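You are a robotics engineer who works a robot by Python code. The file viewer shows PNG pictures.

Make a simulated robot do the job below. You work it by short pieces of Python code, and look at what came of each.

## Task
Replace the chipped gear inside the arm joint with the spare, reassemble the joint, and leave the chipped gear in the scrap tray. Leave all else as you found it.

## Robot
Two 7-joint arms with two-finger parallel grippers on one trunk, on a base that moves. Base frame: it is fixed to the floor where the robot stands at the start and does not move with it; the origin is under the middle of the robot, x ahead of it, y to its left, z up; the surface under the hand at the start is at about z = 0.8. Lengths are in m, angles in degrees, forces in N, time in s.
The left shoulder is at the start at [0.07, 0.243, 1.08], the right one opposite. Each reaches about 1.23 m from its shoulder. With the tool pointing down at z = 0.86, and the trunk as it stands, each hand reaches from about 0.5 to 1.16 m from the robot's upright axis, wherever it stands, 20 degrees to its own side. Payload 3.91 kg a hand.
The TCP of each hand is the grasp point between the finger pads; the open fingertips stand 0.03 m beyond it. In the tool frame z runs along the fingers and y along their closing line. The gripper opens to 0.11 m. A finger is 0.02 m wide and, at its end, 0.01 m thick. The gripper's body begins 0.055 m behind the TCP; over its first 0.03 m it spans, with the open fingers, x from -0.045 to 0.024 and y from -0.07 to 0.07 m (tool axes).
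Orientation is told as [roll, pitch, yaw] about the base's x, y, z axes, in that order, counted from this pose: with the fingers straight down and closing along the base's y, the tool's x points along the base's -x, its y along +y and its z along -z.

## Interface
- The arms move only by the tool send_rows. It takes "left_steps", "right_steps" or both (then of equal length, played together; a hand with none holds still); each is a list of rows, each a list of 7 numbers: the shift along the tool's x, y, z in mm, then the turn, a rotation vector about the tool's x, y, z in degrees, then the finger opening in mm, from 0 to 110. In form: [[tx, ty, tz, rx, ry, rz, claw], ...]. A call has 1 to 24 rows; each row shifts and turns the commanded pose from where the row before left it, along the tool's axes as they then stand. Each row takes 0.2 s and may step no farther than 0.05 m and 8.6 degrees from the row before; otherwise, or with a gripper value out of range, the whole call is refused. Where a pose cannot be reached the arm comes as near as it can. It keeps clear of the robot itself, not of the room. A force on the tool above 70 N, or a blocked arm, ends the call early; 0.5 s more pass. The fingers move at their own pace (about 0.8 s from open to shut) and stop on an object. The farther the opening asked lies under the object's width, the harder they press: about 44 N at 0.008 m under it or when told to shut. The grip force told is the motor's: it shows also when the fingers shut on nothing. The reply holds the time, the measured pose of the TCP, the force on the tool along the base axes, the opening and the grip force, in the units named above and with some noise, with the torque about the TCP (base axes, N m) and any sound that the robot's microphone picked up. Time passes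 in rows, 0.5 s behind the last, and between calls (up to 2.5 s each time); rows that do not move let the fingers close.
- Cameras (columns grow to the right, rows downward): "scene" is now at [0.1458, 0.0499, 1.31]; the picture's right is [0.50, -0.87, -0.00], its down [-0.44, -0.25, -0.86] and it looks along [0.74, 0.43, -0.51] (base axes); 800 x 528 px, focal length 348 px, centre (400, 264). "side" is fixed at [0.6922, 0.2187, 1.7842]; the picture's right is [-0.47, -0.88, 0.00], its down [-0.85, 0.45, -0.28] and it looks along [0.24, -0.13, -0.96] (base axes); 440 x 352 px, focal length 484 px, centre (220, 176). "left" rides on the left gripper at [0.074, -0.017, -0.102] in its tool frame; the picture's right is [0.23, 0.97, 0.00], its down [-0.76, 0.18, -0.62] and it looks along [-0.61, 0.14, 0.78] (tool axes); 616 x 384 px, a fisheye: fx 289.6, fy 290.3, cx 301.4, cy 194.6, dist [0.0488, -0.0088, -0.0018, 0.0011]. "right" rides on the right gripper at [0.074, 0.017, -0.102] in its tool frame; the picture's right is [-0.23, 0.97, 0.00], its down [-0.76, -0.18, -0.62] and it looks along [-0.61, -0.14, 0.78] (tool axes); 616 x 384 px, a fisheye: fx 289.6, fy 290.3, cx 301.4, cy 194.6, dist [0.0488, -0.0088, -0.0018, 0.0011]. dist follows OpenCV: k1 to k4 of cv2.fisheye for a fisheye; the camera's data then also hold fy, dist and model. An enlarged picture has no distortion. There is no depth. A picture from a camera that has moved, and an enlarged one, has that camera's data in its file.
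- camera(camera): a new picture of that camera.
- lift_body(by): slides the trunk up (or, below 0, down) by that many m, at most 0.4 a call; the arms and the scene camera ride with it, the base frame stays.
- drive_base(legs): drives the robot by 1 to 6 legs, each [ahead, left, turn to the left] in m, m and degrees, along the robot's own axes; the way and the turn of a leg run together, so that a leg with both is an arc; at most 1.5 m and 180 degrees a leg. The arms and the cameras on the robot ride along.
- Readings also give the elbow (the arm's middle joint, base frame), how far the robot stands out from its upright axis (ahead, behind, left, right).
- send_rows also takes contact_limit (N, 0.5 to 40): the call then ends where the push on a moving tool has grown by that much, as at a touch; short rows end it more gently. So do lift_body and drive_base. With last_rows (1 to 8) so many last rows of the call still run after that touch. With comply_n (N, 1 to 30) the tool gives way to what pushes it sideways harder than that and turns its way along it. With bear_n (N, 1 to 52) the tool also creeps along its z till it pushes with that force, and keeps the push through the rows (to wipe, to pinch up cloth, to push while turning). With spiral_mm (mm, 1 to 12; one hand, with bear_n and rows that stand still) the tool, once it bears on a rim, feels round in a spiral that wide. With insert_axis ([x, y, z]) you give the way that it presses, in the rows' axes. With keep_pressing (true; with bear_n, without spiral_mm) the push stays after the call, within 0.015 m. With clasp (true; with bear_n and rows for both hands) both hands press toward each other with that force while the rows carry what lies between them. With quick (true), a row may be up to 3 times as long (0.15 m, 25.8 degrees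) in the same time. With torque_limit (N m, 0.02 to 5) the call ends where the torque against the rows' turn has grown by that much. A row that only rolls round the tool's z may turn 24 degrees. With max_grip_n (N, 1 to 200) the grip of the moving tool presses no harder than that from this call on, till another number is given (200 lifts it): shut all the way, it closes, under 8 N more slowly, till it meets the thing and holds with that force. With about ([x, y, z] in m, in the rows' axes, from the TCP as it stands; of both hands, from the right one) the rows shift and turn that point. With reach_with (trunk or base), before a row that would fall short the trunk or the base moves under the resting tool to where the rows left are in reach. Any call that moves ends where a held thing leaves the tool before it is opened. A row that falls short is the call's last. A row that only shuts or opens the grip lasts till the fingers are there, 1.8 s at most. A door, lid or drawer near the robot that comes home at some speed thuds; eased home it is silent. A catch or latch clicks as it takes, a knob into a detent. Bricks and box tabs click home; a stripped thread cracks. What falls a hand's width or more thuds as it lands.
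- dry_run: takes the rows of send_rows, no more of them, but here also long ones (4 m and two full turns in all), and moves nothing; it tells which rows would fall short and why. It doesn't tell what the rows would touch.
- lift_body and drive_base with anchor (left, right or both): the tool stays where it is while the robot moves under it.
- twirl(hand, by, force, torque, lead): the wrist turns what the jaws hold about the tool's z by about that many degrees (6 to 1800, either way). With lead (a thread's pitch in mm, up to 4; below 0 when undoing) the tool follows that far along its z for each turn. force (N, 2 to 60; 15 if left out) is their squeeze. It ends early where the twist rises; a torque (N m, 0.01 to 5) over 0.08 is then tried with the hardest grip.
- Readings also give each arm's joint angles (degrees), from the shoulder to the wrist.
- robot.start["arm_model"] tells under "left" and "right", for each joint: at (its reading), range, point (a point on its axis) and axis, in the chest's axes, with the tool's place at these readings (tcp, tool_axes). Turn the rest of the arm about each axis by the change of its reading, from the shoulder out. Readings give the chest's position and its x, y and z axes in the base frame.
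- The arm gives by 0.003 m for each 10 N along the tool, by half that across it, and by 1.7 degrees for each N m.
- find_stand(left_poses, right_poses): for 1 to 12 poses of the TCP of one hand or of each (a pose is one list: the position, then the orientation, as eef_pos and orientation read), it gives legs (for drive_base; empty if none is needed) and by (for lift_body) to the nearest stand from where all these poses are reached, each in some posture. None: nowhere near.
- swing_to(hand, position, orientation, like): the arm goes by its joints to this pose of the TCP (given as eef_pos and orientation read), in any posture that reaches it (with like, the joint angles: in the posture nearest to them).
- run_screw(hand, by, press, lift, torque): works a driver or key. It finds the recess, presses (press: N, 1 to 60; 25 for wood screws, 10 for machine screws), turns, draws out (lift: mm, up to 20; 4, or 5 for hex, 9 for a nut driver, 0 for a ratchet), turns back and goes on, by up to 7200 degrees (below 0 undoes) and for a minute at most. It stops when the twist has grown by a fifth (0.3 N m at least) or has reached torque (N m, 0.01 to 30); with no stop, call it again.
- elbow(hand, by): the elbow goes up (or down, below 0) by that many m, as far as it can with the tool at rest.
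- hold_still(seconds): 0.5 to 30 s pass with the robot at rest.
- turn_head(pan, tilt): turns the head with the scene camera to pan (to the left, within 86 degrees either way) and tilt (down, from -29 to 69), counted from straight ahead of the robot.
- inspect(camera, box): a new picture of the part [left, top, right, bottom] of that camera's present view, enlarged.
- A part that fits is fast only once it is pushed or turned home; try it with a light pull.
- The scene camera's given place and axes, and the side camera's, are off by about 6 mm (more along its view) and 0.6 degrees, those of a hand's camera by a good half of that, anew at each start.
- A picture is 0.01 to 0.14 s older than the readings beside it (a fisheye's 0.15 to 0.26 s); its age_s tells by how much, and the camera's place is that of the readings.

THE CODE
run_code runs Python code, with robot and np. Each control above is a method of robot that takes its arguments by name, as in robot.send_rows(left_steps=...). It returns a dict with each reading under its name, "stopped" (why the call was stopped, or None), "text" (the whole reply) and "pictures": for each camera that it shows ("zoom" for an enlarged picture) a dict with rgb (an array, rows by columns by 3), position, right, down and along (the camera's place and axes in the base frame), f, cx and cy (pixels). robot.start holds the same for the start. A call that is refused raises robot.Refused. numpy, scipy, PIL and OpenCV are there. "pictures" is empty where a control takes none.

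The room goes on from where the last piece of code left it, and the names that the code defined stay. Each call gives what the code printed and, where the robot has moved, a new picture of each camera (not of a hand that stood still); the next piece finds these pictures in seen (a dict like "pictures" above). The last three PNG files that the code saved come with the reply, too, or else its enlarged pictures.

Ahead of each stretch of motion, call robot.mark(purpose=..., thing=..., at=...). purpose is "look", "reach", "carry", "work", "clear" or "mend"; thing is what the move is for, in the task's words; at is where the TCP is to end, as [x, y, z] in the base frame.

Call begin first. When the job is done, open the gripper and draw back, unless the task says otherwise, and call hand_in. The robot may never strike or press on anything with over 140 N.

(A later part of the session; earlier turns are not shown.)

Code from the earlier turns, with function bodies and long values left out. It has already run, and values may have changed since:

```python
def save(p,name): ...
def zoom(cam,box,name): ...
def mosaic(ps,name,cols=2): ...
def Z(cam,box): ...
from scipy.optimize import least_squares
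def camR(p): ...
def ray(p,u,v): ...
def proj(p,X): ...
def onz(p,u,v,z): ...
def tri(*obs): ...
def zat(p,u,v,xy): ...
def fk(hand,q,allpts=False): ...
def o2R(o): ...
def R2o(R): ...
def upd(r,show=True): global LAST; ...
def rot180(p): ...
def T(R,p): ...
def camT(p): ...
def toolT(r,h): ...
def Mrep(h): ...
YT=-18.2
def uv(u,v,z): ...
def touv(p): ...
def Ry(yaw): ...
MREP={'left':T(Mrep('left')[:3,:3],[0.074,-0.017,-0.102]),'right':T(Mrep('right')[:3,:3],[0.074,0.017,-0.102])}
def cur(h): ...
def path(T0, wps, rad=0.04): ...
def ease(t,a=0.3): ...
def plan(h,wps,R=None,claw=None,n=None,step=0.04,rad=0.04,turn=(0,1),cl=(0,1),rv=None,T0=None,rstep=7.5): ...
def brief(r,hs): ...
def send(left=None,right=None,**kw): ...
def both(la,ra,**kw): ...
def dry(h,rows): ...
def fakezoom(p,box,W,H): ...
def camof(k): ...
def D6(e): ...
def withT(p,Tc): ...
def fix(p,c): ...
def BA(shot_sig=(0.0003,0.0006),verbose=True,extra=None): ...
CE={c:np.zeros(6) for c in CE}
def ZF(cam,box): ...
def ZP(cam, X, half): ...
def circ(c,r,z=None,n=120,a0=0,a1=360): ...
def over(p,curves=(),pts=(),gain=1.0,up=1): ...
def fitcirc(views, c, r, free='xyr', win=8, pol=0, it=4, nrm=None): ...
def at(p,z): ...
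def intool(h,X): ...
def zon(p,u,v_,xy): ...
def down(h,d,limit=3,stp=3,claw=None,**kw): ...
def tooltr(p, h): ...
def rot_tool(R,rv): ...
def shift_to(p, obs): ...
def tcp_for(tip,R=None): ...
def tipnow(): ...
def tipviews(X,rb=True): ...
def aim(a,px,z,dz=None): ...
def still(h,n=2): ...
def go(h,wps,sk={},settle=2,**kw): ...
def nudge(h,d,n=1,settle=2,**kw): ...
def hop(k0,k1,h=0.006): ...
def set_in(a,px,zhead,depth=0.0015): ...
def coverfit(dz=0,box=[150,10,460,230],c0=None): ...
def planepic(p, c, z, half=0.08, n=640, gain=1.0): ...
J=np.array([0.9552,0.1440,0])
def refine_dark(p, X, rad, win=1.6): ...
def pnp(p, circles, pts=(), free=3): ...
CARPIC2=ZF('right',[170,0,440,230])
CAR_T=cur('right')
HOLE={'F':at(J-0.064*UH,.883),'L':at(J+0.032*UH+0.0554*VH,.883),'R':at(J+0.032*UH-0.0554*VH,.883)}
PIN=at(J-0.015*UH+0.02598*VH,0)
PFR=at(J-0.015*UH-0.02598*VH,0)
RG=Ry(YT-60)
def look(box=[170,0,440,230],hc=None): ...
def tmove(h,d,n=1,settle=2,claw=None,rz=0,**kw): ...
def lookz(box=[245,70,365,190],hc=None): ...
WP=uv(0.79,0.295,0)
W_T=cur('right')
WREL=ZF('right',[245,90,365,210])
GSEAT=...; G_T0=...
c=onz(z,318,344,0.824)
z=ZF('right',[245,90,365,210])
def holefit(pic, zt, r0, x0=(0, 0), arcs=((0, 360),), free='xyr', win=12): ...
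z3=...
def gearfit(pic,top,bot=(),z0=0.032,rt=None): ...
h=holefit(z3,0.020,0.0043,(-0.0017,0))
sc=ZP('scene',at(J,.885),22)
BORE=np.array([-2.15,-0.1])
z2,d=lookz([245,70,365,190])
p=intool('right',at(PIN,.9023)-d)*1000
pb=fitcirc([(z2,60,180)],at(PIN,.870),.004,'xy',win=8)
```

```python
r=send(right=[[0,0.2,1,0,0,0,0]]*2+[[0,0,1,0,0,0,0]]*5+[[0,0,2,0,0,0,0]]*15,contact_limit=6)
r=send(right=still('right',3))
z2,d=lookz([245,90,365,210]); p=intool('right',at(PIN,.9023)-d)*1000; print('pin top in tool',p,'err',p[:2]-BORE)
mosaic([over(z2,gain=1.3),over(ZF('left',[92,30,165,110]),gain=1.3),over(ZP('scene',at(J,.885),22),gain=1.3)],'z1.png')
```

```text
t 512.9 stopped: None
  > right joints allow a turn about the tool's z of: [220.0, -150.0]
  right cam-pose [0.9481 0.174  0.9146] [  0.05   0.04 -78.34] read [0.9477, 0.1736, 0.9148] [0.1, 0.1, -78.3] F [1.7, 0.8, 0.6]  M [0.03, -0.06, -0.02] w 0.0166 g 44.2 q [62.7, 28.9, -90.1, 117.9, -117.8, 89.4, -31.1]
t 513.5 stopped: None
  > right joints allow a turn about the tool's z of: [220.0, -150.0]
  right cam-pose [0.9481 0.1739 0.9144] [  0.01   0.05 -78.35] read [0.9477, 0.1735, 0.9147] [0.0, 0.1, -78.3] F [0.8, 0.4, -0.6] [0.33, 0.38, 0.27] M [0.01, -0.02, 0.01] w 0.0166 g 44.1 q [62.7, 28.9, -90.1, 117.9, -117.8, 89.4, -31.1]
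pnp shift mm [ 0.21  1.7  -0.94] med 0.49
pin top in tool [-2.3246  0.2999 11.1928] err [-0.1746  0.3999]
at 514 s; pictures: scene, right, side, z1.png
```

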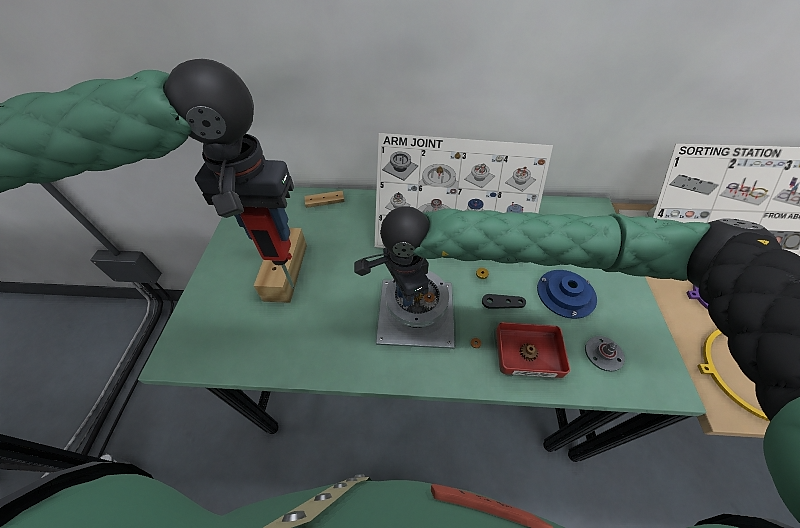

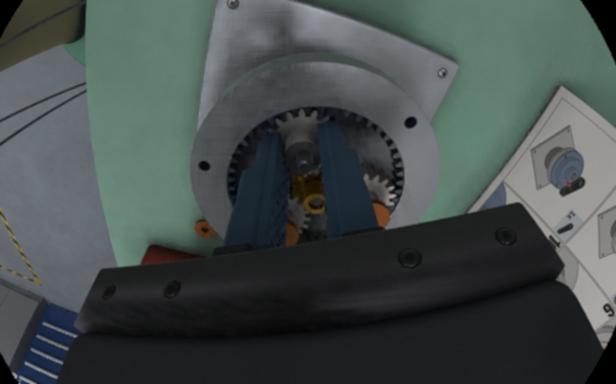

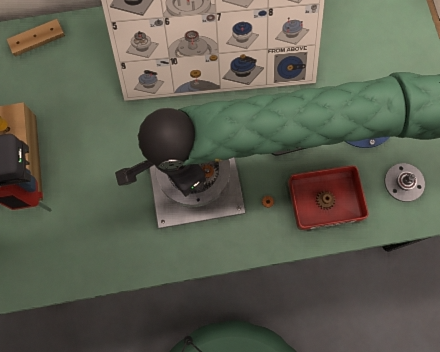

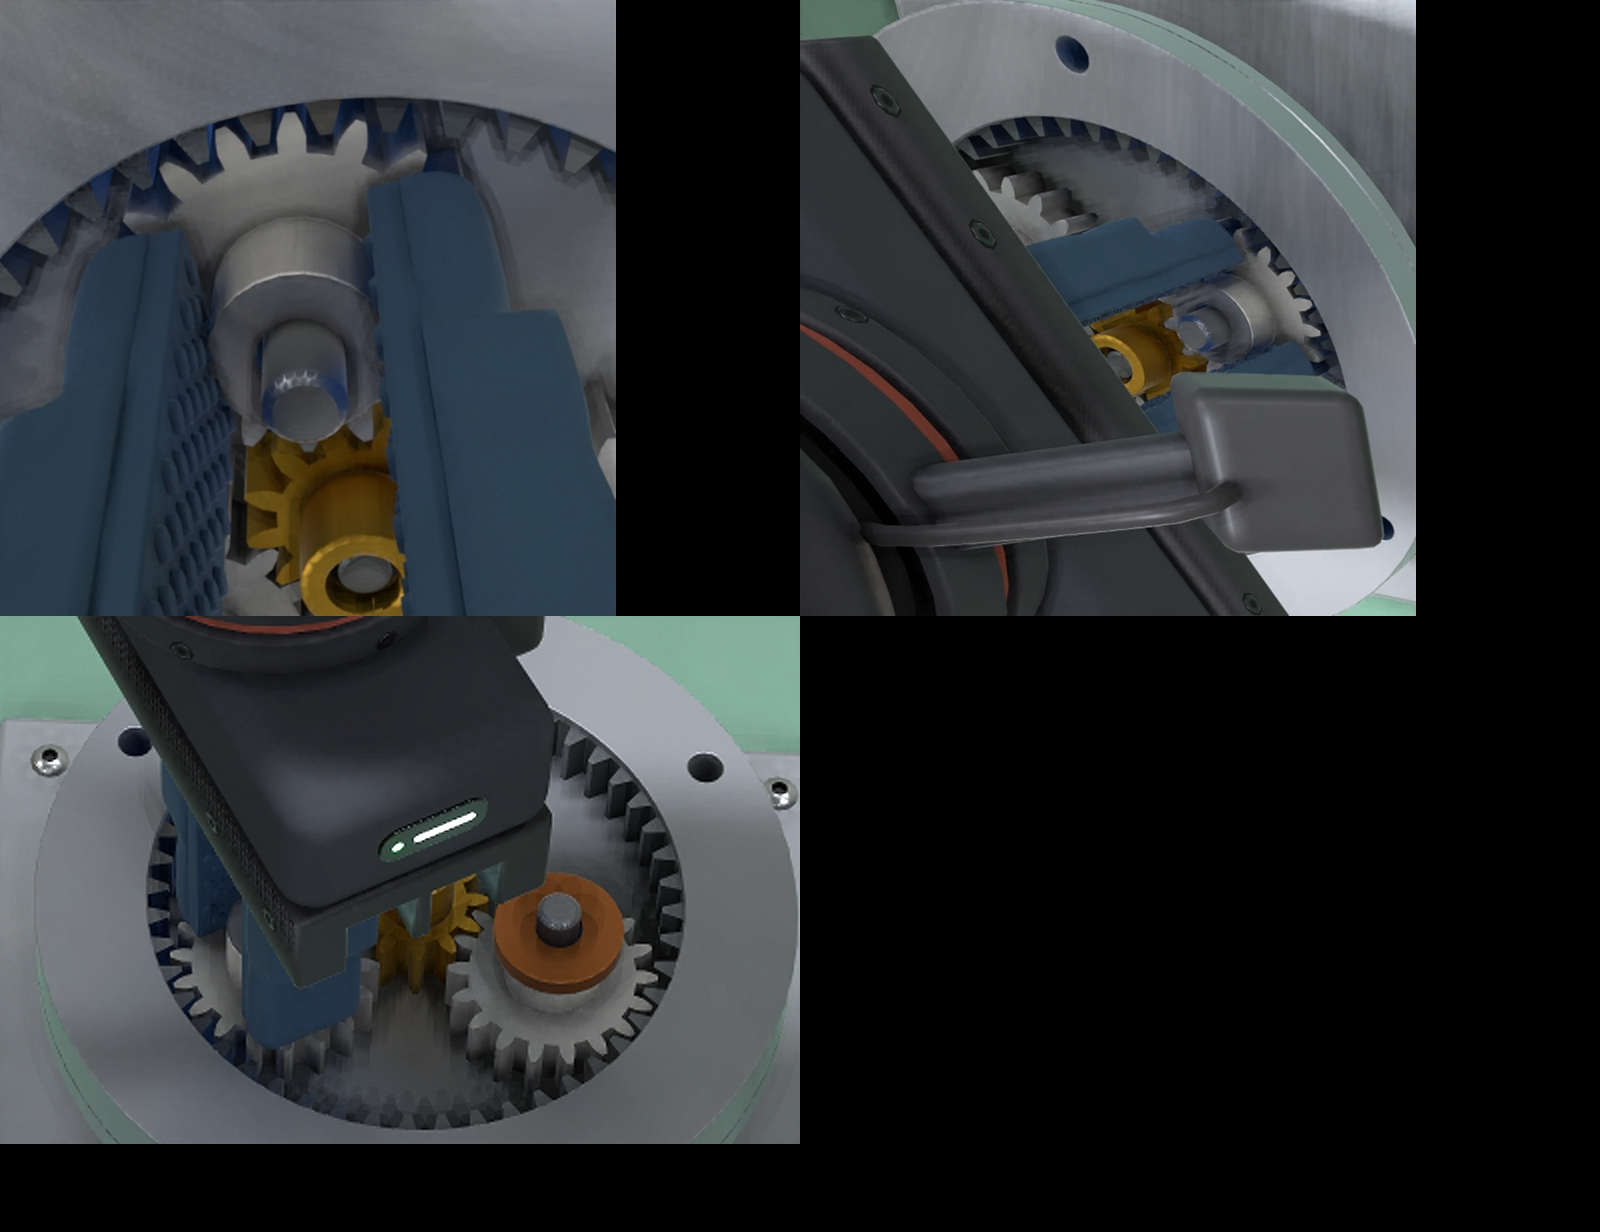

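```python
robot.mark(purpose='work',thing='spare gear: press it home',at=list(at(PIN,0.913)))
r=send(right=still('right',5),bear_n=6)
z2,d=lookz([245,90,365,210]); print('pin top in tool',intool('right',at(PIN,.9023)-d)*1000)
robot.mark(purpose='clear',thing='spare gear',at=list(at(PIN,0.955)))
r=send(right=[[0,0,0,0,0,0,30]])
robot.mark(purpose='reach',thing='washer',at=list(at(WP,0.83)))
Tc=cur('right')
r=go('right',[at(Tc[:3,3],0.962),at(W_T[:3,3],0.962),at(W_T[:3,3],0.845)],R=RG,claw=36,cl=(0.3,0.6),rad=[0.02,0.04],step=0.03,settle=3)
z=ZF('right',[245,70,365,190])
hw=holefit(WREL,0.026,0.012,(0,0),free='xyz'); print('washer at release',hw[0]*1000,hw[2])
h=holefit(z,0.042,0.012,(0,0),free='xyz',win=25); print('washer now',h[0]*1000,h[2])
q=withT(z,MREP['right']@D6(CE['right']))
sc=ZP('scene',at(J,.885),22); sd=ZP('side',at(J,.885),30); ll=ZF('left',[92,30,165,110])
mosaic([over(q,[circ(h[0],.012)],gain=1.3),sc,ll,sd],'z1.png')
```

```text
t 514.7 stopped: None
  > right joints allow a turn about the tool's z of: [220.0, -150.0]
  right cam-pose [0.949  0.1746 0.9137] [ -0.19  -0.03 -78.38] read [0.9478, 0.1735, 0.9145] [-0.1, 0.2, -78.3] F [-0.9, 1.4, 5.5] [0.99, 0.15, 6.14] M [0.0, 0.1, 0.0] w 0.0166 g 44.2 q [62.6, 28.8, -90.0, 117.7, -117.6, 89.4, -31.3]
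pnp shift mm [-0.59  1.06 -0.32] med 0.32
pin top in tool [-2.3487  0.1996 11.0691]
t 515.9 stopped: None
  > right joints allow a turn about the tool's z of: [220.0, -150.0]
  right cam-pose [0.9492 0.1741 0.9133] [ -0.19  -0.05 -78.39] read [0.9467, 0.1735, 0.9137] [-0.1, 0.2, -78.3] F [-0.6, -0.6, 0.2] [0.04, 0.43, 0.43] M [0.0, -0.02, 0.02] w 0.0297 g 0.1 q [62.6, 28.9, -90.1, 117.8, -117.6, 89.4, -31.2]
t 519.8 stopped: None
  > right joints allow a turn about the tool's z of: [250.0, -150.0]
  right cam-pose [0.8424 0.0309 0.844 ] [ -0.02  -0.01 -78.31] read [0.8414, 0.0317, 0.8458] [-0.1, 0.2, -78.3] F [0.7, -0.7, -0.3] [0.0, -0.04, 0.15] M [0.01, -0.04, -0.04] w 0.0354 g 0.1 q [56.3, 48.0, -93.5, 126.0, -125.7, 81.0, -38.7]
washer at release [-1.6673 -0.6274 28.1889] 0.3126783710381036
washer now [-0.369  -0.3323 42.8318] 0.28137514914517014
at 520 s; pictures: scene, right, side, z1.png
```

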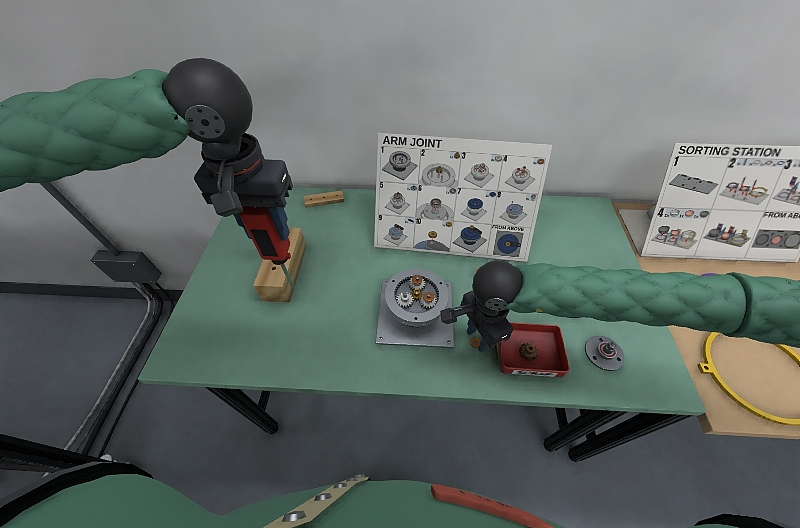

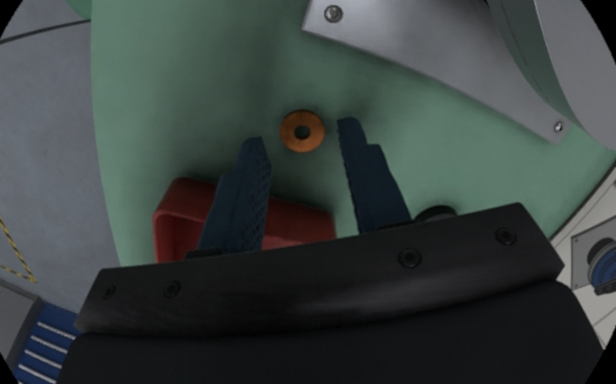

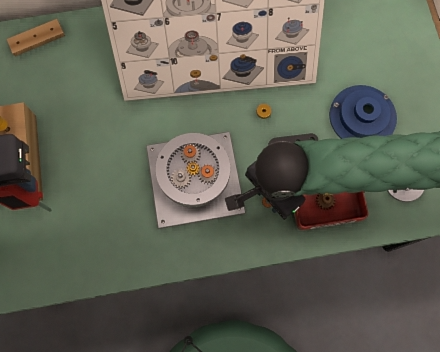

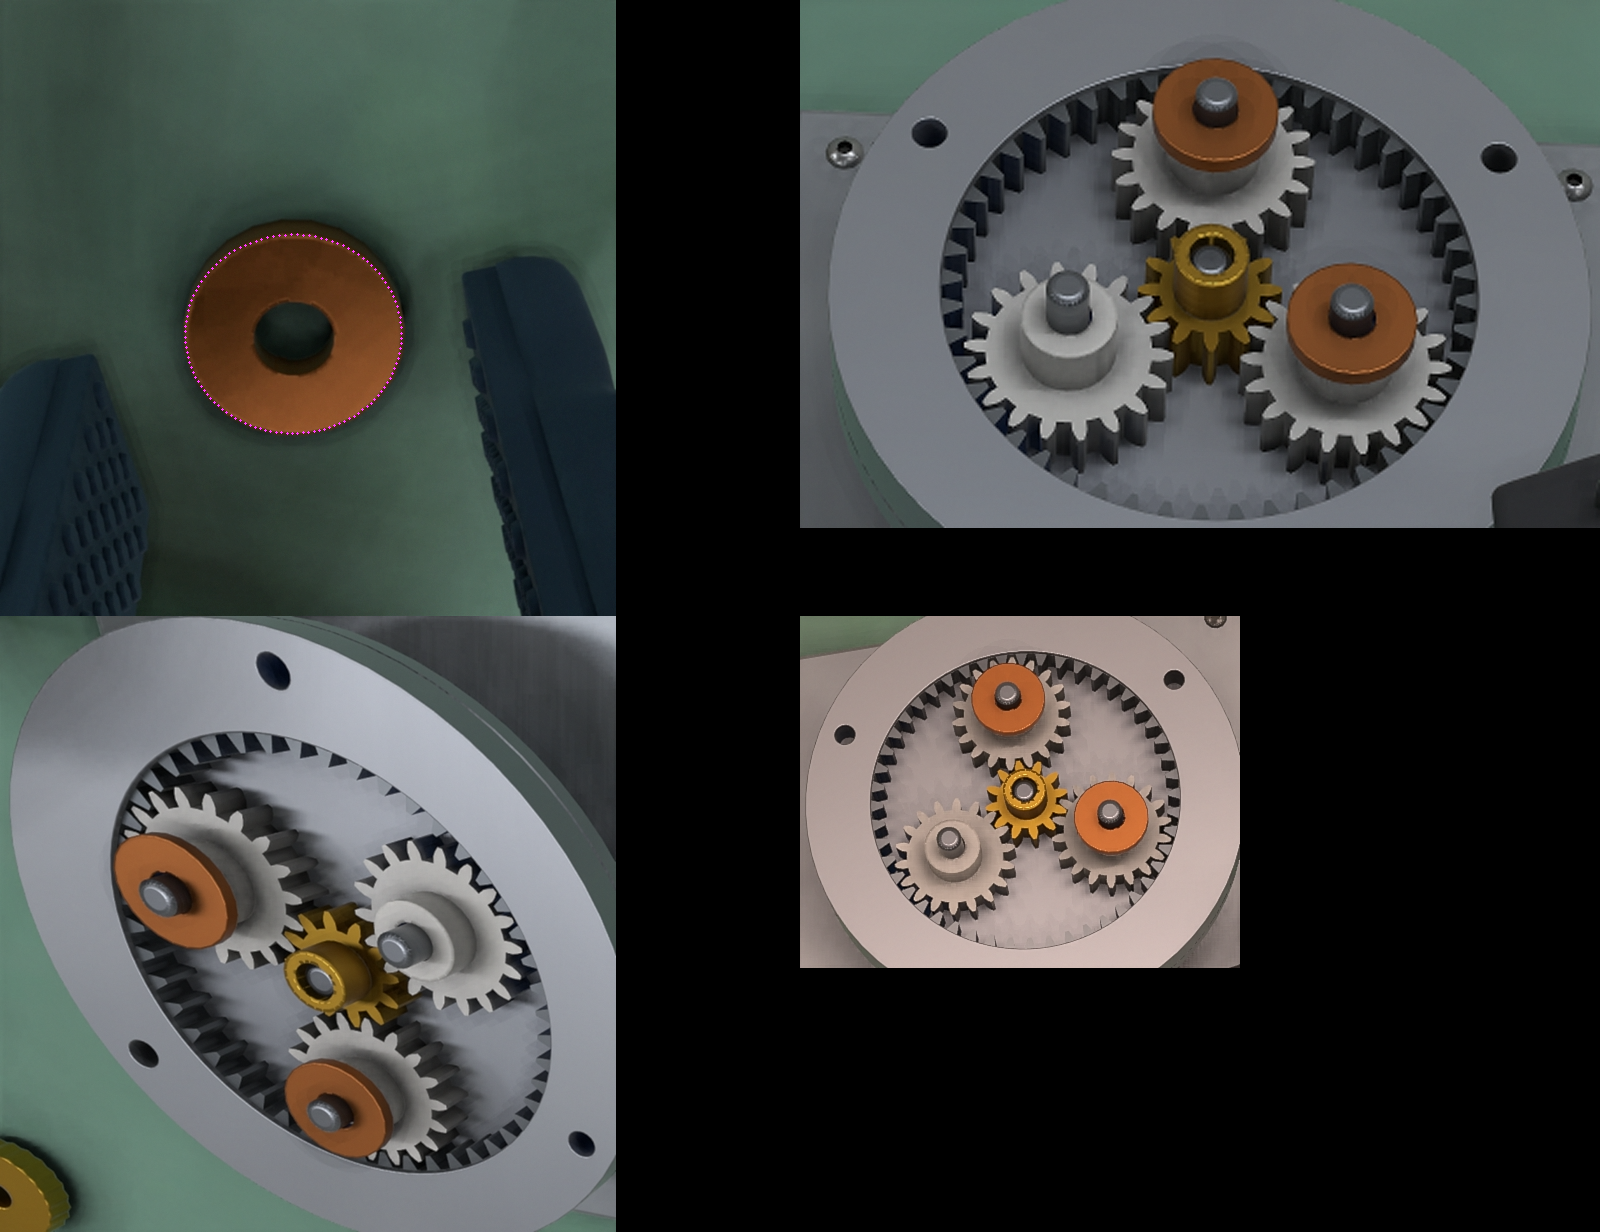

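```python
r=send(right=[[0,0,3,0,0,0,36]]*3+[[0,0,1.2,0,0,0,36]]*7,contact_limit=3)
z=ZF('right',[245,90,365,210]); h=holefit(z,0.028,0.012,(0,0),free='xyz',win=25); print('washer now',h[0]*1000,h[2])
if h[0][2]<0.0292 and np.hypot(*h[0][:2])<0.003:
    r=send(right=[[0,0,0,0,0,0,0]]*3,max_grip_n=20)
    z1=ZF('right',[245,90,365,210])
    robot.mark(purpose='carry',thing='washer: onto the pin of the new gear',at=list(at(PIN,0.923)))
    Tc=cur('right')
    r=go('right',[at(Tc[:3,3],0.955),at(PIN,0.955),at(PIN,0.938)],R=RG,rad=[0.04,0.012],step=0.03,settle=4)
    z2,d=lookz([245,90,365,210]); p=intool('right',at(PIN,.9023)-d)*1000; print('pin top in tool',p)
    h=holefit(z2,0.0258,0.0043,(-0.001,0),free='xyr',win=15); print('washer hole',h[0]*1000,h[1],h[2])
    mosaic([z,z1,over(z2,pts=[at(PIN,.9023)],gain=1.3),ZF('left',[92,30,165,110])],'z1.png')
```

```text
t 522.1 stopped: stopped in row 9 (right hand): the force on the tool changed by as much as was asked; the commanded pose now lies on the row's line, as far along as the tool got
  > right joints allow a turn about the tool's z of: [250.0, -150.0]
  > stopped in row 9 (right hand): the force on the tool changed by as much as was asked; the commanded pose now lies on the row's line, as far along as the tool got
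  right cam-pose [0.8426 0.0325 0.8301] [ -0.08   0.03 -78.3 ] read [0.8415, 0.0316, 0.8304] [-0.1, 0.2, -78.3] F [-0.4, 0.0, 0.7]  M [-0.03, 0.0, 0.02] w 0.0354 g 0.0 q [55.4, 47.7, -93.9, 124.9, -126.7, 80.1, -38.9]
washer now [-0.3881 -0.1057 28.0989] 0.49696821028604704
t 524.0 stopped: None
  > right joints allow a turn about the tool's z of: [250.0, -150.0]
  right cam-pose [0.8436 0.0331 0.8301] [ -0.22  -0.24 -77.9 ] read [0.8409, 0.0316, 0.8303] [-0.1, -0.1, -77.8] F [0.6, 1.3, 1.0] [-0.1, -0.21, 0.18] M [0.0, 0.0, 0.01] w 0.0214 g 16.9 q [55.4, 47.6, -94.0, 124.9, -126.9, 80.2, -39.3]
t 527.8 stopped: None
  > right joints allow a turn about the tool's z of: [220.0, -150.0]
  right cam-pose [0.9479 0.1716 0.9394] [  0.24  -0.   -78.4 ] read [0.947, 0.172, 0.9396] [0.4, 0.0, -78.3] F [-0.5, 0.4, -0.7] [-0.2, -0.21, -0.14] M [-0.03, 0.0, 0.07] w 0.0214 g 17.5 q [63.2, 29.3, -88.1, 119.4, -116.6, 91.2, -30.9]
pnp shift mm [ 0.39  1.87 -0.24] med 0.27
pin top in tool [-0.2242  0.5409 36.8994]
washer hole [ 0.5557 -0.0731 25.8   ] 0.004369415825400069 0.25859738167020807
at 528 s; pictures: scene, right, side, z1.png
```

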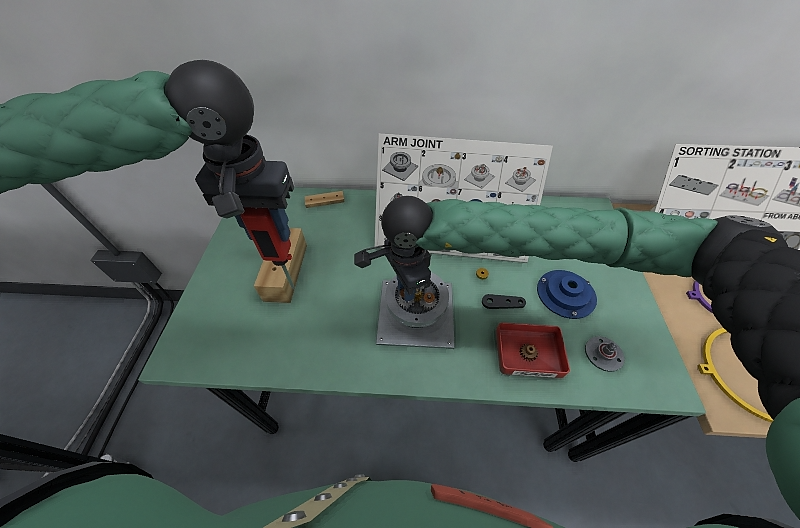

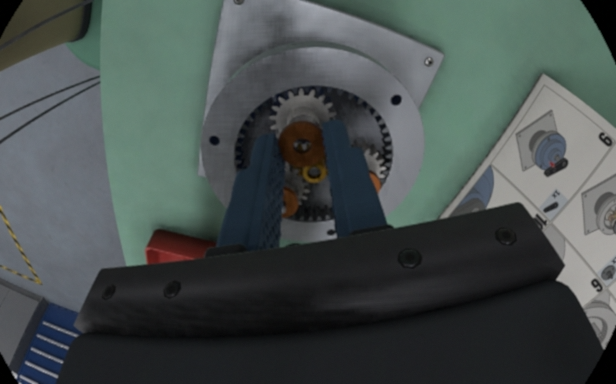

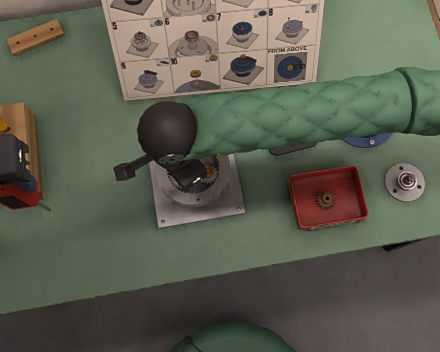

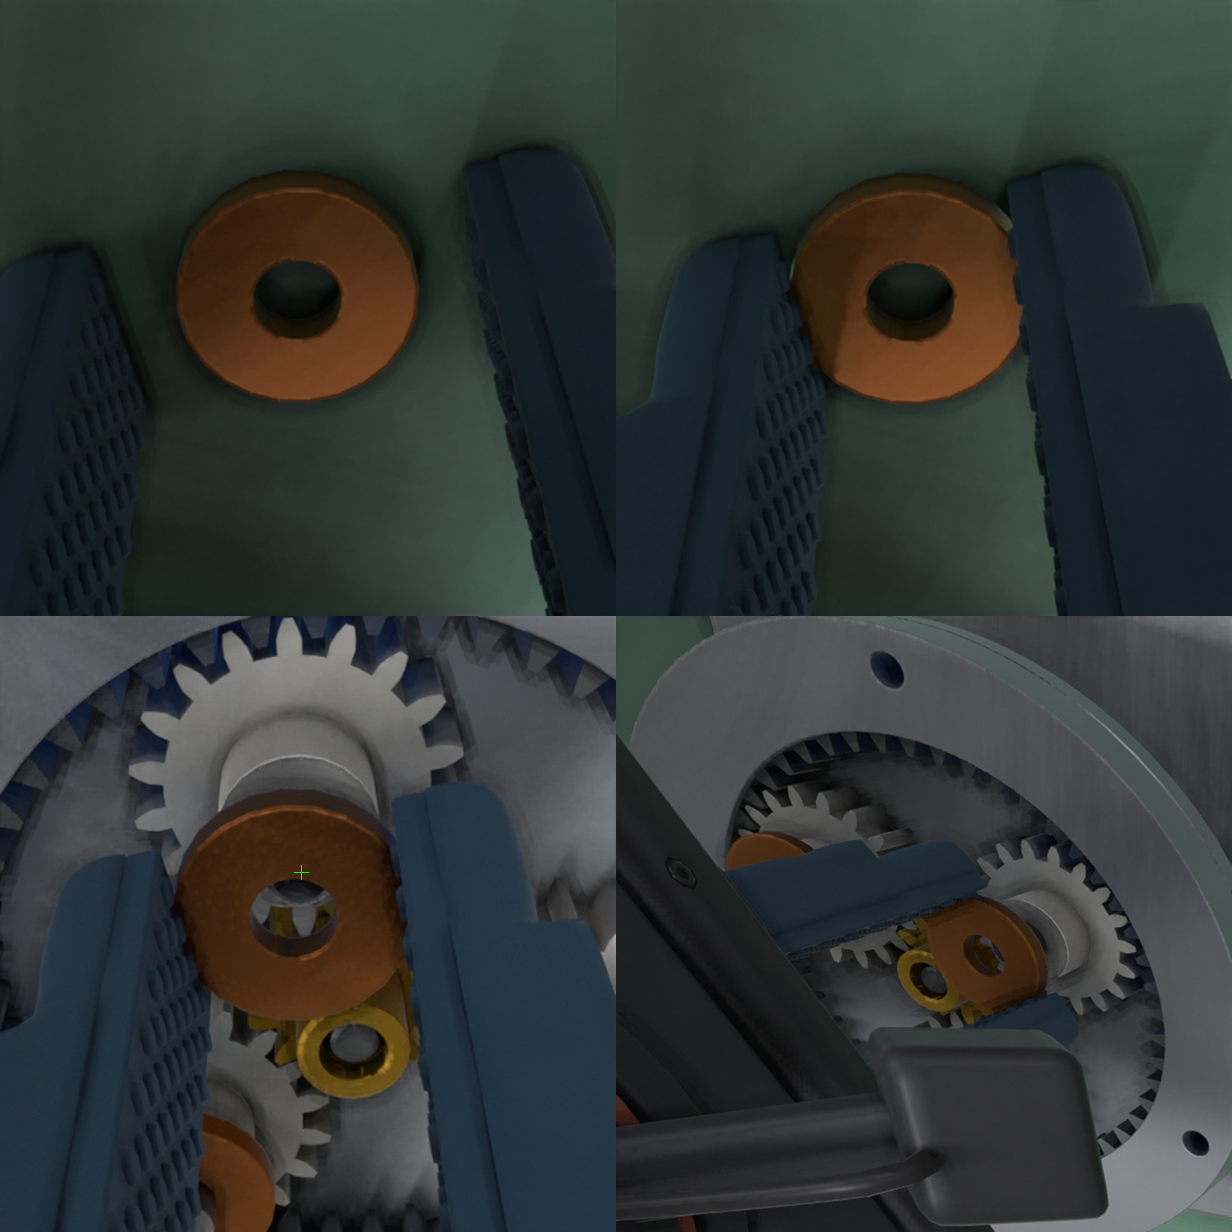

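```python
WH=np.array([0.3,-0.1])
r=tmove('right',[p[0]-WH[0],(p[1]-WH[1])*0.7,5.5],n=2,settle=3)
z2,d=lookz([265,110,345,190]); p=intool('right',at(PIN,.9023)-d)*1000; print('pin top in tool',p,'err',p[:2]-WH)
if np.hypot(*(p[:2]-WH))<0.95:
    r=send(right=[[0,0,1,0,0,0,0]]*12,contact_limit=3)
    z3,d=lookz([245,90,365,210]); p=intool('right',at(PIN,.9023)-d)*1000; print('pin top in tool',p,'err',p[:2]-WH)
    mosaic([over(z2,gain=1.4),over(z3,gain=1.4)],'z1.png')
else: mosaic([over(z2,pts=[at(PIN,.9023)],gain=1.4)],'z1.png',1)
```

```text
t 528.9 stopped: None
  > right joints allow a turn about the tool's z of: [220.0, -150.0]
  right cam-pose [0.9482 0.1704 0.9342] [  0.35   0.04 -78.43] read [0.9476, 0.1713, 0.9351] [0.4, 0.0, -78.3] F [0.2, 0.0, 0.0] [-0.11, -0.4, -0.29] M [0.0, -0.02, -0.01] w 0.0214 g 17.3 q [62.9, 29.3, -88.3, 119.1, -117.0, 90.9, -31.1]
pnp shift mm [ 0.37  2.01 -0.47] med 0.3
pin top in tool [ 0.8199  0.5137 31.4843] err [0.5199 0.6137]
t 530.2 stopped: stopped in row 4 (right hand): the force on the tool changed by as much as was asked; the commanded pose now lies on the row's line, as far along as the tool got
  > right joints allow a turn about the tool's z of: [220.0, -150.0]
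  > stopped in row 4 (right hand): the force on the tool changed by as much as was asked; the commanded pose now lies on the row's line, as far along as the tool got
  right cam-pose [0.9492 0.1719 0.9327] [  0.35  -0.01 -78.45] read [0.949, 0.1709, 0.9345] [0.4, 0.0, -78.3] F [-0.4, -0.7, 0.2]  M [-0.02, -0.03, -0.02] w 0.0214 g 17.6 q [62.9, 29.3, -88.4, 119.1, -117.1, 90.8, -31.1]
pnp shift mm [-0.32  0.29  0.13] med 0.28
pin top in tool [ 1.113   0.2465 30.5385] err [0.813  0.3465]
at 530 s; pictures: scene, right, side, z1.png
```

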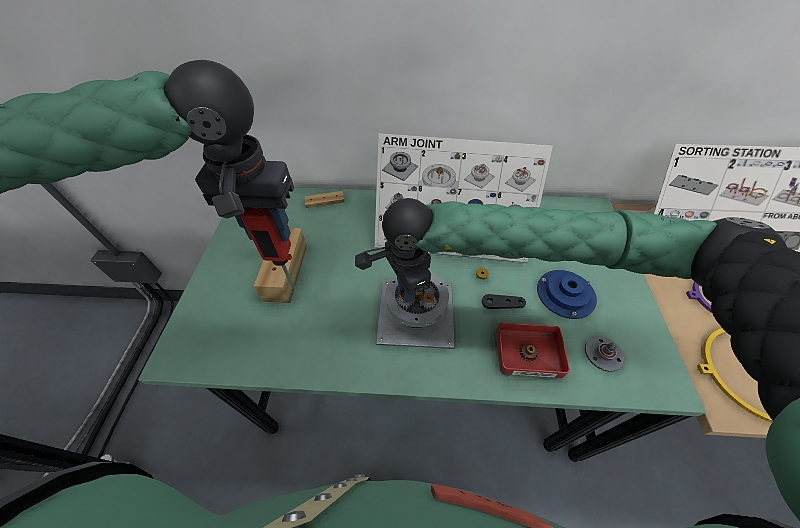

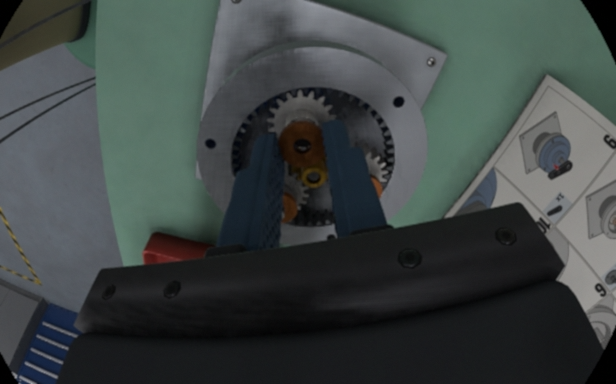

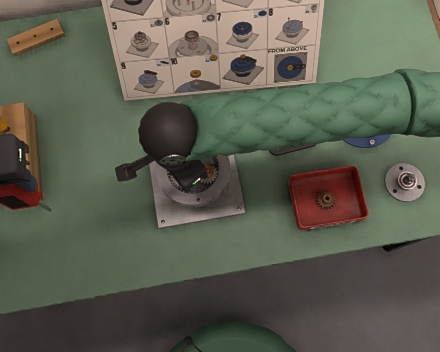

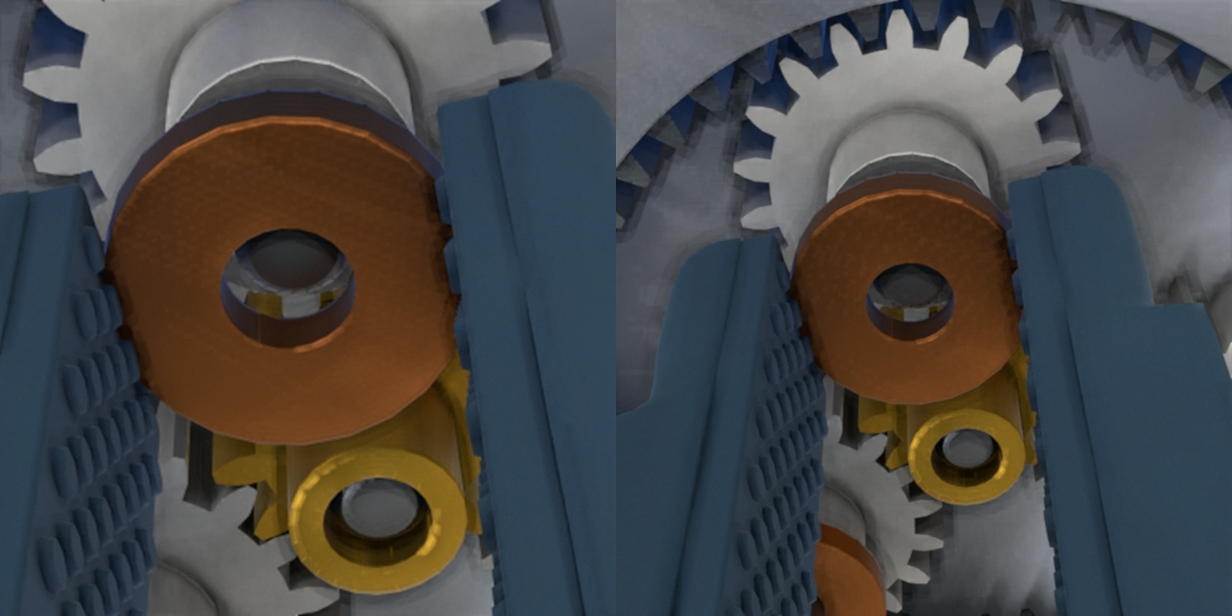

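```python
r=tmove('right',[0.9,0.35,0],n=1,settle=2)
z2,d=lookz([265,110,345,190]); p=intool('right',at(PIN,.9023)-d)*1000; print('pin top in tool',p,'err',p[:2]-WH)
r=send(right=[[0,0,1,0,0,0,0]]*11,contact_limit=4)
z3,d=lookz([245,90,365,210]); p=intool('right',at(PIN,.9023)-d)*1000; print('pin top in tool',p,'err',p[:2]-WH)
mosaic([over(z2,gain=1.4),over(z3,gain=1.4)],'z1.png')
```

```text
t 530.8 stopped: None
  > right joints allow a turn about the tool's z of: [220.0, -150.0]
  right cam-pose [0.9481 0.1719 0.9315] [  0.39  -0.01 -78.4 ] read [0.947, 0.1716, 0.9338] [0.4, 0.0, -78.3] F [0.5, -0.7, -0.1] [0.63, 0.02, 0.0] M [0.0, 0.0, 0.02] w 0.0214 g 17.0 q [62.8, 29.3, -88.4, 119.1, -117.1, 90.9, -31.0]
pnp shift mm [-0.05  1.24  1.16] med 0.27
pin top in tool [ 0.0092  0.8191 30.3693] err [-0.2908  0.9191]
t 533.6 stopped: stopped in row 11 (right hand): the force on the tool changed by as much as was asked; the commanded pose now lies on the row's line, as far along as the tool got
  > right joints allow a turn about the tool's z of: [220.0, -150.0]
  > stopped in row 11 (right hand): the force on the tool changed by as much as was asked; the commanded pose now lies on the row's line, as far along as the tool got
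  right cam-pose [0.9489 0.1725 0.9232] [  0.29   0.07 -78.49] read [0.9495, 0.1738, 0.9236] [0.4, 0.1, -78.3] F [0.7, 0.5, 1.4]  M [0.0, 0.03, 0.01] w 0.0214 g 16.9 q [62.3, 29.2, -88.8, 118.4, -117.7, 90.3, -31.4]
pnp shift mm [ 0.48  0.69 -0.05] med 0.26
pin top in tool [ 0.1954 -0.3832 20.8738] err [-0.1046 -0.2832]
at 534 s; pictures: scene, right, side, z1.png
```

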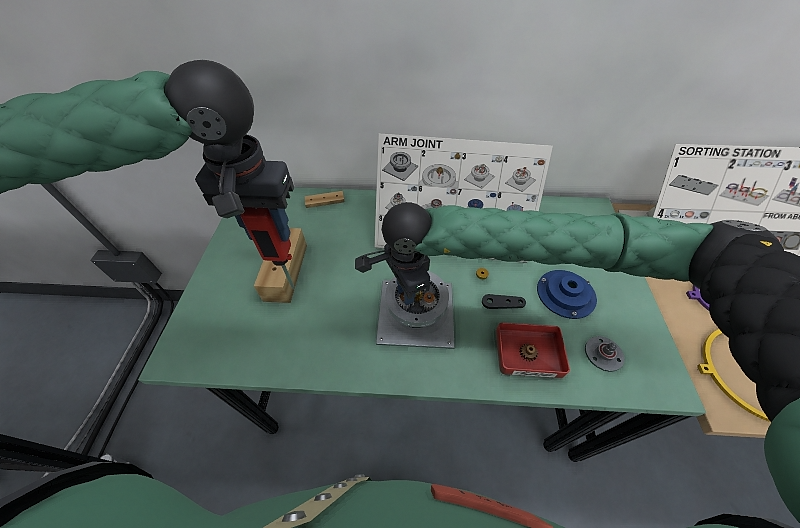

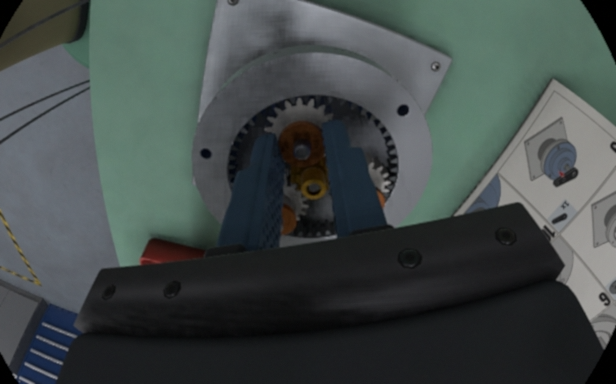

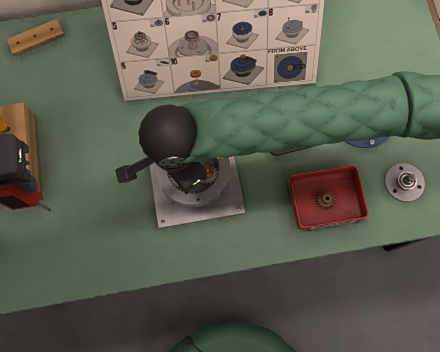

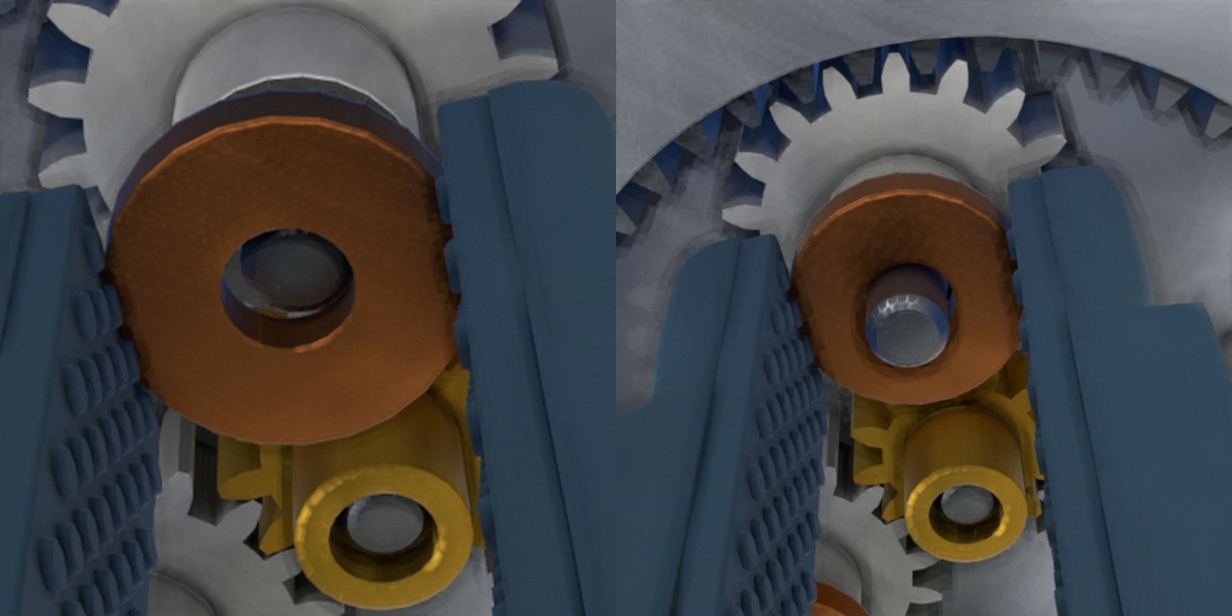

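```python
robot.mark(purpose='clear',thing='washer',at=list(at(PIN,0.96)))
r=send(right=[[0,0,0,0,0,0,34]])
robot.mark(purpose='reach',thing='planet carrier with its bearing',at=list(CAR_T[:3,3]))
Tc=cur('right')
r=go('right',[at(Tc[:3,3],0.965),at(CAR_T[:3,3],0.965),at(CAR_T[:3,3],0.880)],R=Ry(YT),rad=[0.02,0.05],step=0.035,settle=3,turn=(0.1,0.75))
z=ZF('right',[200,20,410,210])
hc=holefit(z,0.074,0.041,(0,0),free='xyz',win=20); print('carrier top now',hc[0]*1000,hc[2])
h0=holefit(CARPIC2,0.0443,0.041,(0.0016,0),arcs=((-100,100),),free='xyz',win=8); print('carrier top when first gripped',h0[0]*1000,h0[2])
q=withT(z,MREP['right']@D6(CE['right']))
sc=ZP('scene',at(J,.885),22); sd=ZP('side',at(J,.885),30); ll=ZF('left',[92,30,165,110])
mosaic([over(q,[circ(hc[0],.041)],gain=1.3),sc,ll,sd],'z1.png')
```

```text
t 534.1 stopped: None
  > right joints allow a turn about the tool's z of: [220.0, -150.0]
  right cam-pose [0.9492 0.1719 0.9228] [  0.22  -0.01 -78.47] read [0.9472, 0.1711, 0.924] [0.3, 0.0, -78.3] F [0.3, 0.0, 0.3] [-0.34, 0.11, 0.38] M [-0.01, 0.02, 0.01] w 0.0334 g 0.1 q [62.3, 29.2, -88.8, 118.5, -117.7, 90.3, -31.3]
t 540.6 stopped: None
  > right joints allow a turn about the tool's z of: [300.0, -40.0]
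  right cam-pose [ 0.7467 -0.2386  0.8797] [  0.59   0.18 -18.05] read [0.7467, -0.239, 0.8814] [0.3, 0.2, -17.9] F [0.1, 0.0, 0.0] [0.28, 0.01, 0.15] M [-0.01, 0.01, -0.01] w 0.0334 g 0.0 q [62.3, 78.9, -96.9, 126.0, -115.8, 66.0, -127.8]
carrier top now [ 0.8567 -0.1842 75.3507] 0.2742382772686723
carrier top when first gripped [ 1.2247  0.1799 42.7521] 0.6627508919929492
at 541 s; pictures: scene, right, side, z1.png
```

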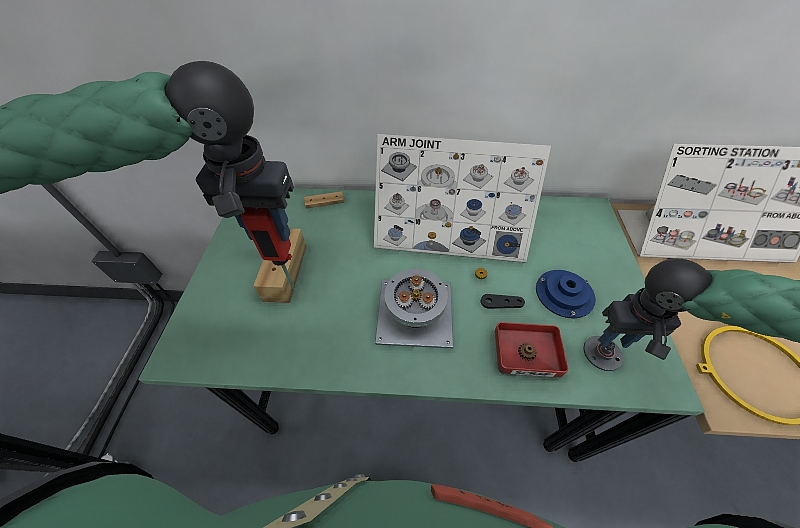

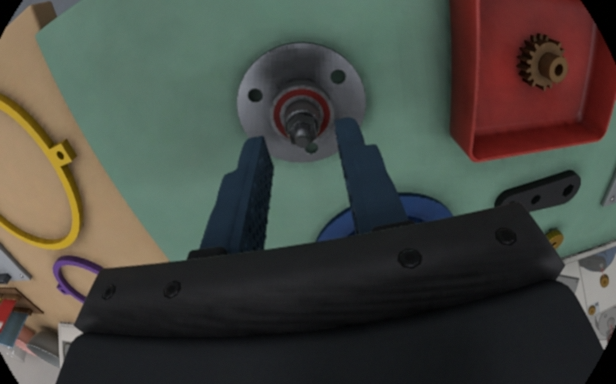

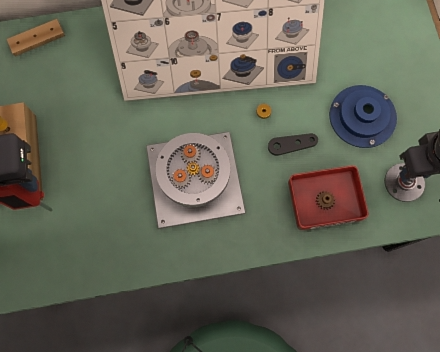

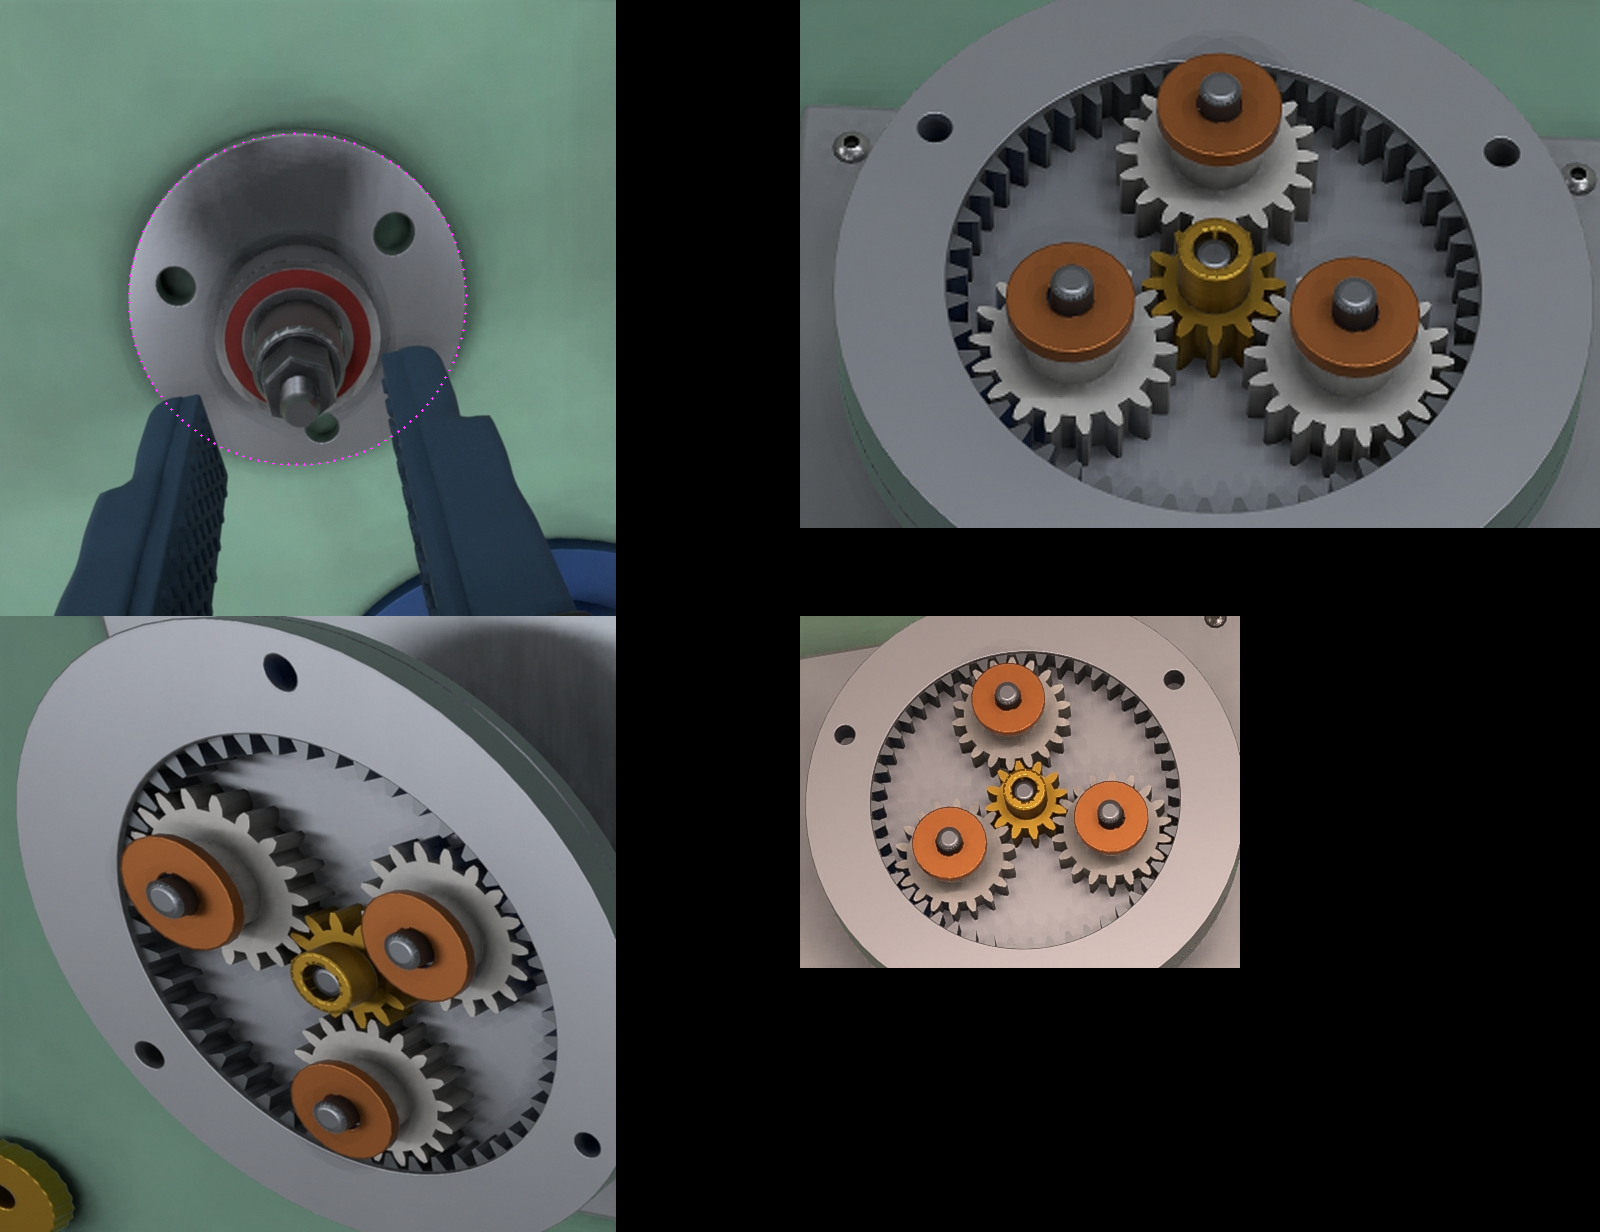

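```python
Tc=cur('right'); C=(Tc@np.r_[hc[0],1])[:3]; print(C)
r=go('right',[C+[0,0,0.045]],R=Ry(YT),step=0.008,settle=2)
r=send(right=[[0,0,0,0,0,0,0]]*3,max_grip_n=200)
robot.mark(purpose='carry',thing='planet carrier: onto the three pins',at=list(at(J,0.947)))
Tc=cur('right')
r=go('right',[at(Tc[:3,3],0.975),at(J,0.975),at(J,0.960)],R=Ry(YT),rad=[0.06,0.012],step=0.035,settle=4)
HC0=[(at(J,.883),.072,100,260),(at(J,.883),.0509,130,230)]
v1,d=look(hc=HC0)
za=ZF('right',[215,45,385,160])
def carrier_holes(pic,zt=0.045):
    out=[]
    for sy in(1,-1):
        h=holefit(pic,zt,0.0047,(0.015,sy*0.026),free='xyr',win=14); out.append(h); print(' hole',h[0]*1000,round(h[1]*1000,2),round(h[2],2))
    return out
ct=holefit(za,0.045,0.041,(0,0),arcs=((-100,100),),free='xyz',win=10); print('carrier top',ct[0]*1000,ct[2])
hs=carrier_holes(za)
for X in(PIN,PFR): print(' pin',intool('right',at(X,.9023)-d)*1000)
q=withT(za,MREP['right']@D6(CE['right']))
mosaic([over(v1,[circ(*h[:2]) for h in HC0],gain=1.3),over(q,[circ(h[0],h[1],n=30) for h in hs],gain=1.5),ZP('scene',at(J,.89),26),ZF('left',[92,30,165,110])],'z1.png')
```

```text
[ 0.7459 -0.2377  0.8044]
t 542.3 stopped: None
  > right joints allow a turn about the tool's z of: [300.0, -40.0]
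  right cam-pose [ 0.7466 -0.2369  0.8499] [ -0.33  -0.2  -17.98] read [0.7458, -0.2387, 0.8506] [-0.6, -0.2, -18.0] F [0.3, 0.4, 0.5] [0.35, -0.08, -0.17] M [-0.01, -0.04, -0.01] w 0.0334 g 0.1 q [60.0, 77.2, -97.7, 124.2, -119.2, 64.4, -126.3]
t 543.5 stopped: None
  > right joints allow a turn about the tool's z of: [300.0, -40.0]
  right cam-pose [ 0.7465 -0.2366  0.8494] [ -0.29  -0.14 -17.95] read [0.7457, -0.2384, 0.8501] [-0.4, 0.0, -17.9] F [0.0, 1.0, 0.6] [0.18, -0.05, 0.25] M [-0.05, -0.04, -0.01] w 0.0188 g 44.2 q [60.0, 77.2, -97.7, 124.1, -119.1, 64.4, -126.3]
t 550.3 stopped: None
  > right joints allow a turn about the tool's z of: [280.0, -80.0]
  right cam-pose [0.9592 0.1409 0.9581] [ -0.05  -0.01 -18.63] read [0.9583, 0.1423, 0.9594] [-0.1, 0.0, -18.5] F [0.3, -0.3, -1.9] [0.08, -0.09, -1.72] M [-0.03, 0.0, -0.03] w 0.0188 g 44.4 q [69.7, 31.8, -92.1, 119.6, -111.9, 87.5, -91.6]
pnp shift mm [-0.98  2.31  0.48] med 0.5
carrier top [ 0.1994  0.3002 43.6837] 0.8349404046313486
 hole [15.0142 26.3313 45.    ] 4.57 0.3
 hole [ 15.3128 -26.2446  45.    ] 4.56 0.28
 pin [18.3144 25.7371 56.2872]
 pin [ 17.9205 -26.2214  56.3293]
at 550 s; pictures: scene, right, side, z1.png
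```

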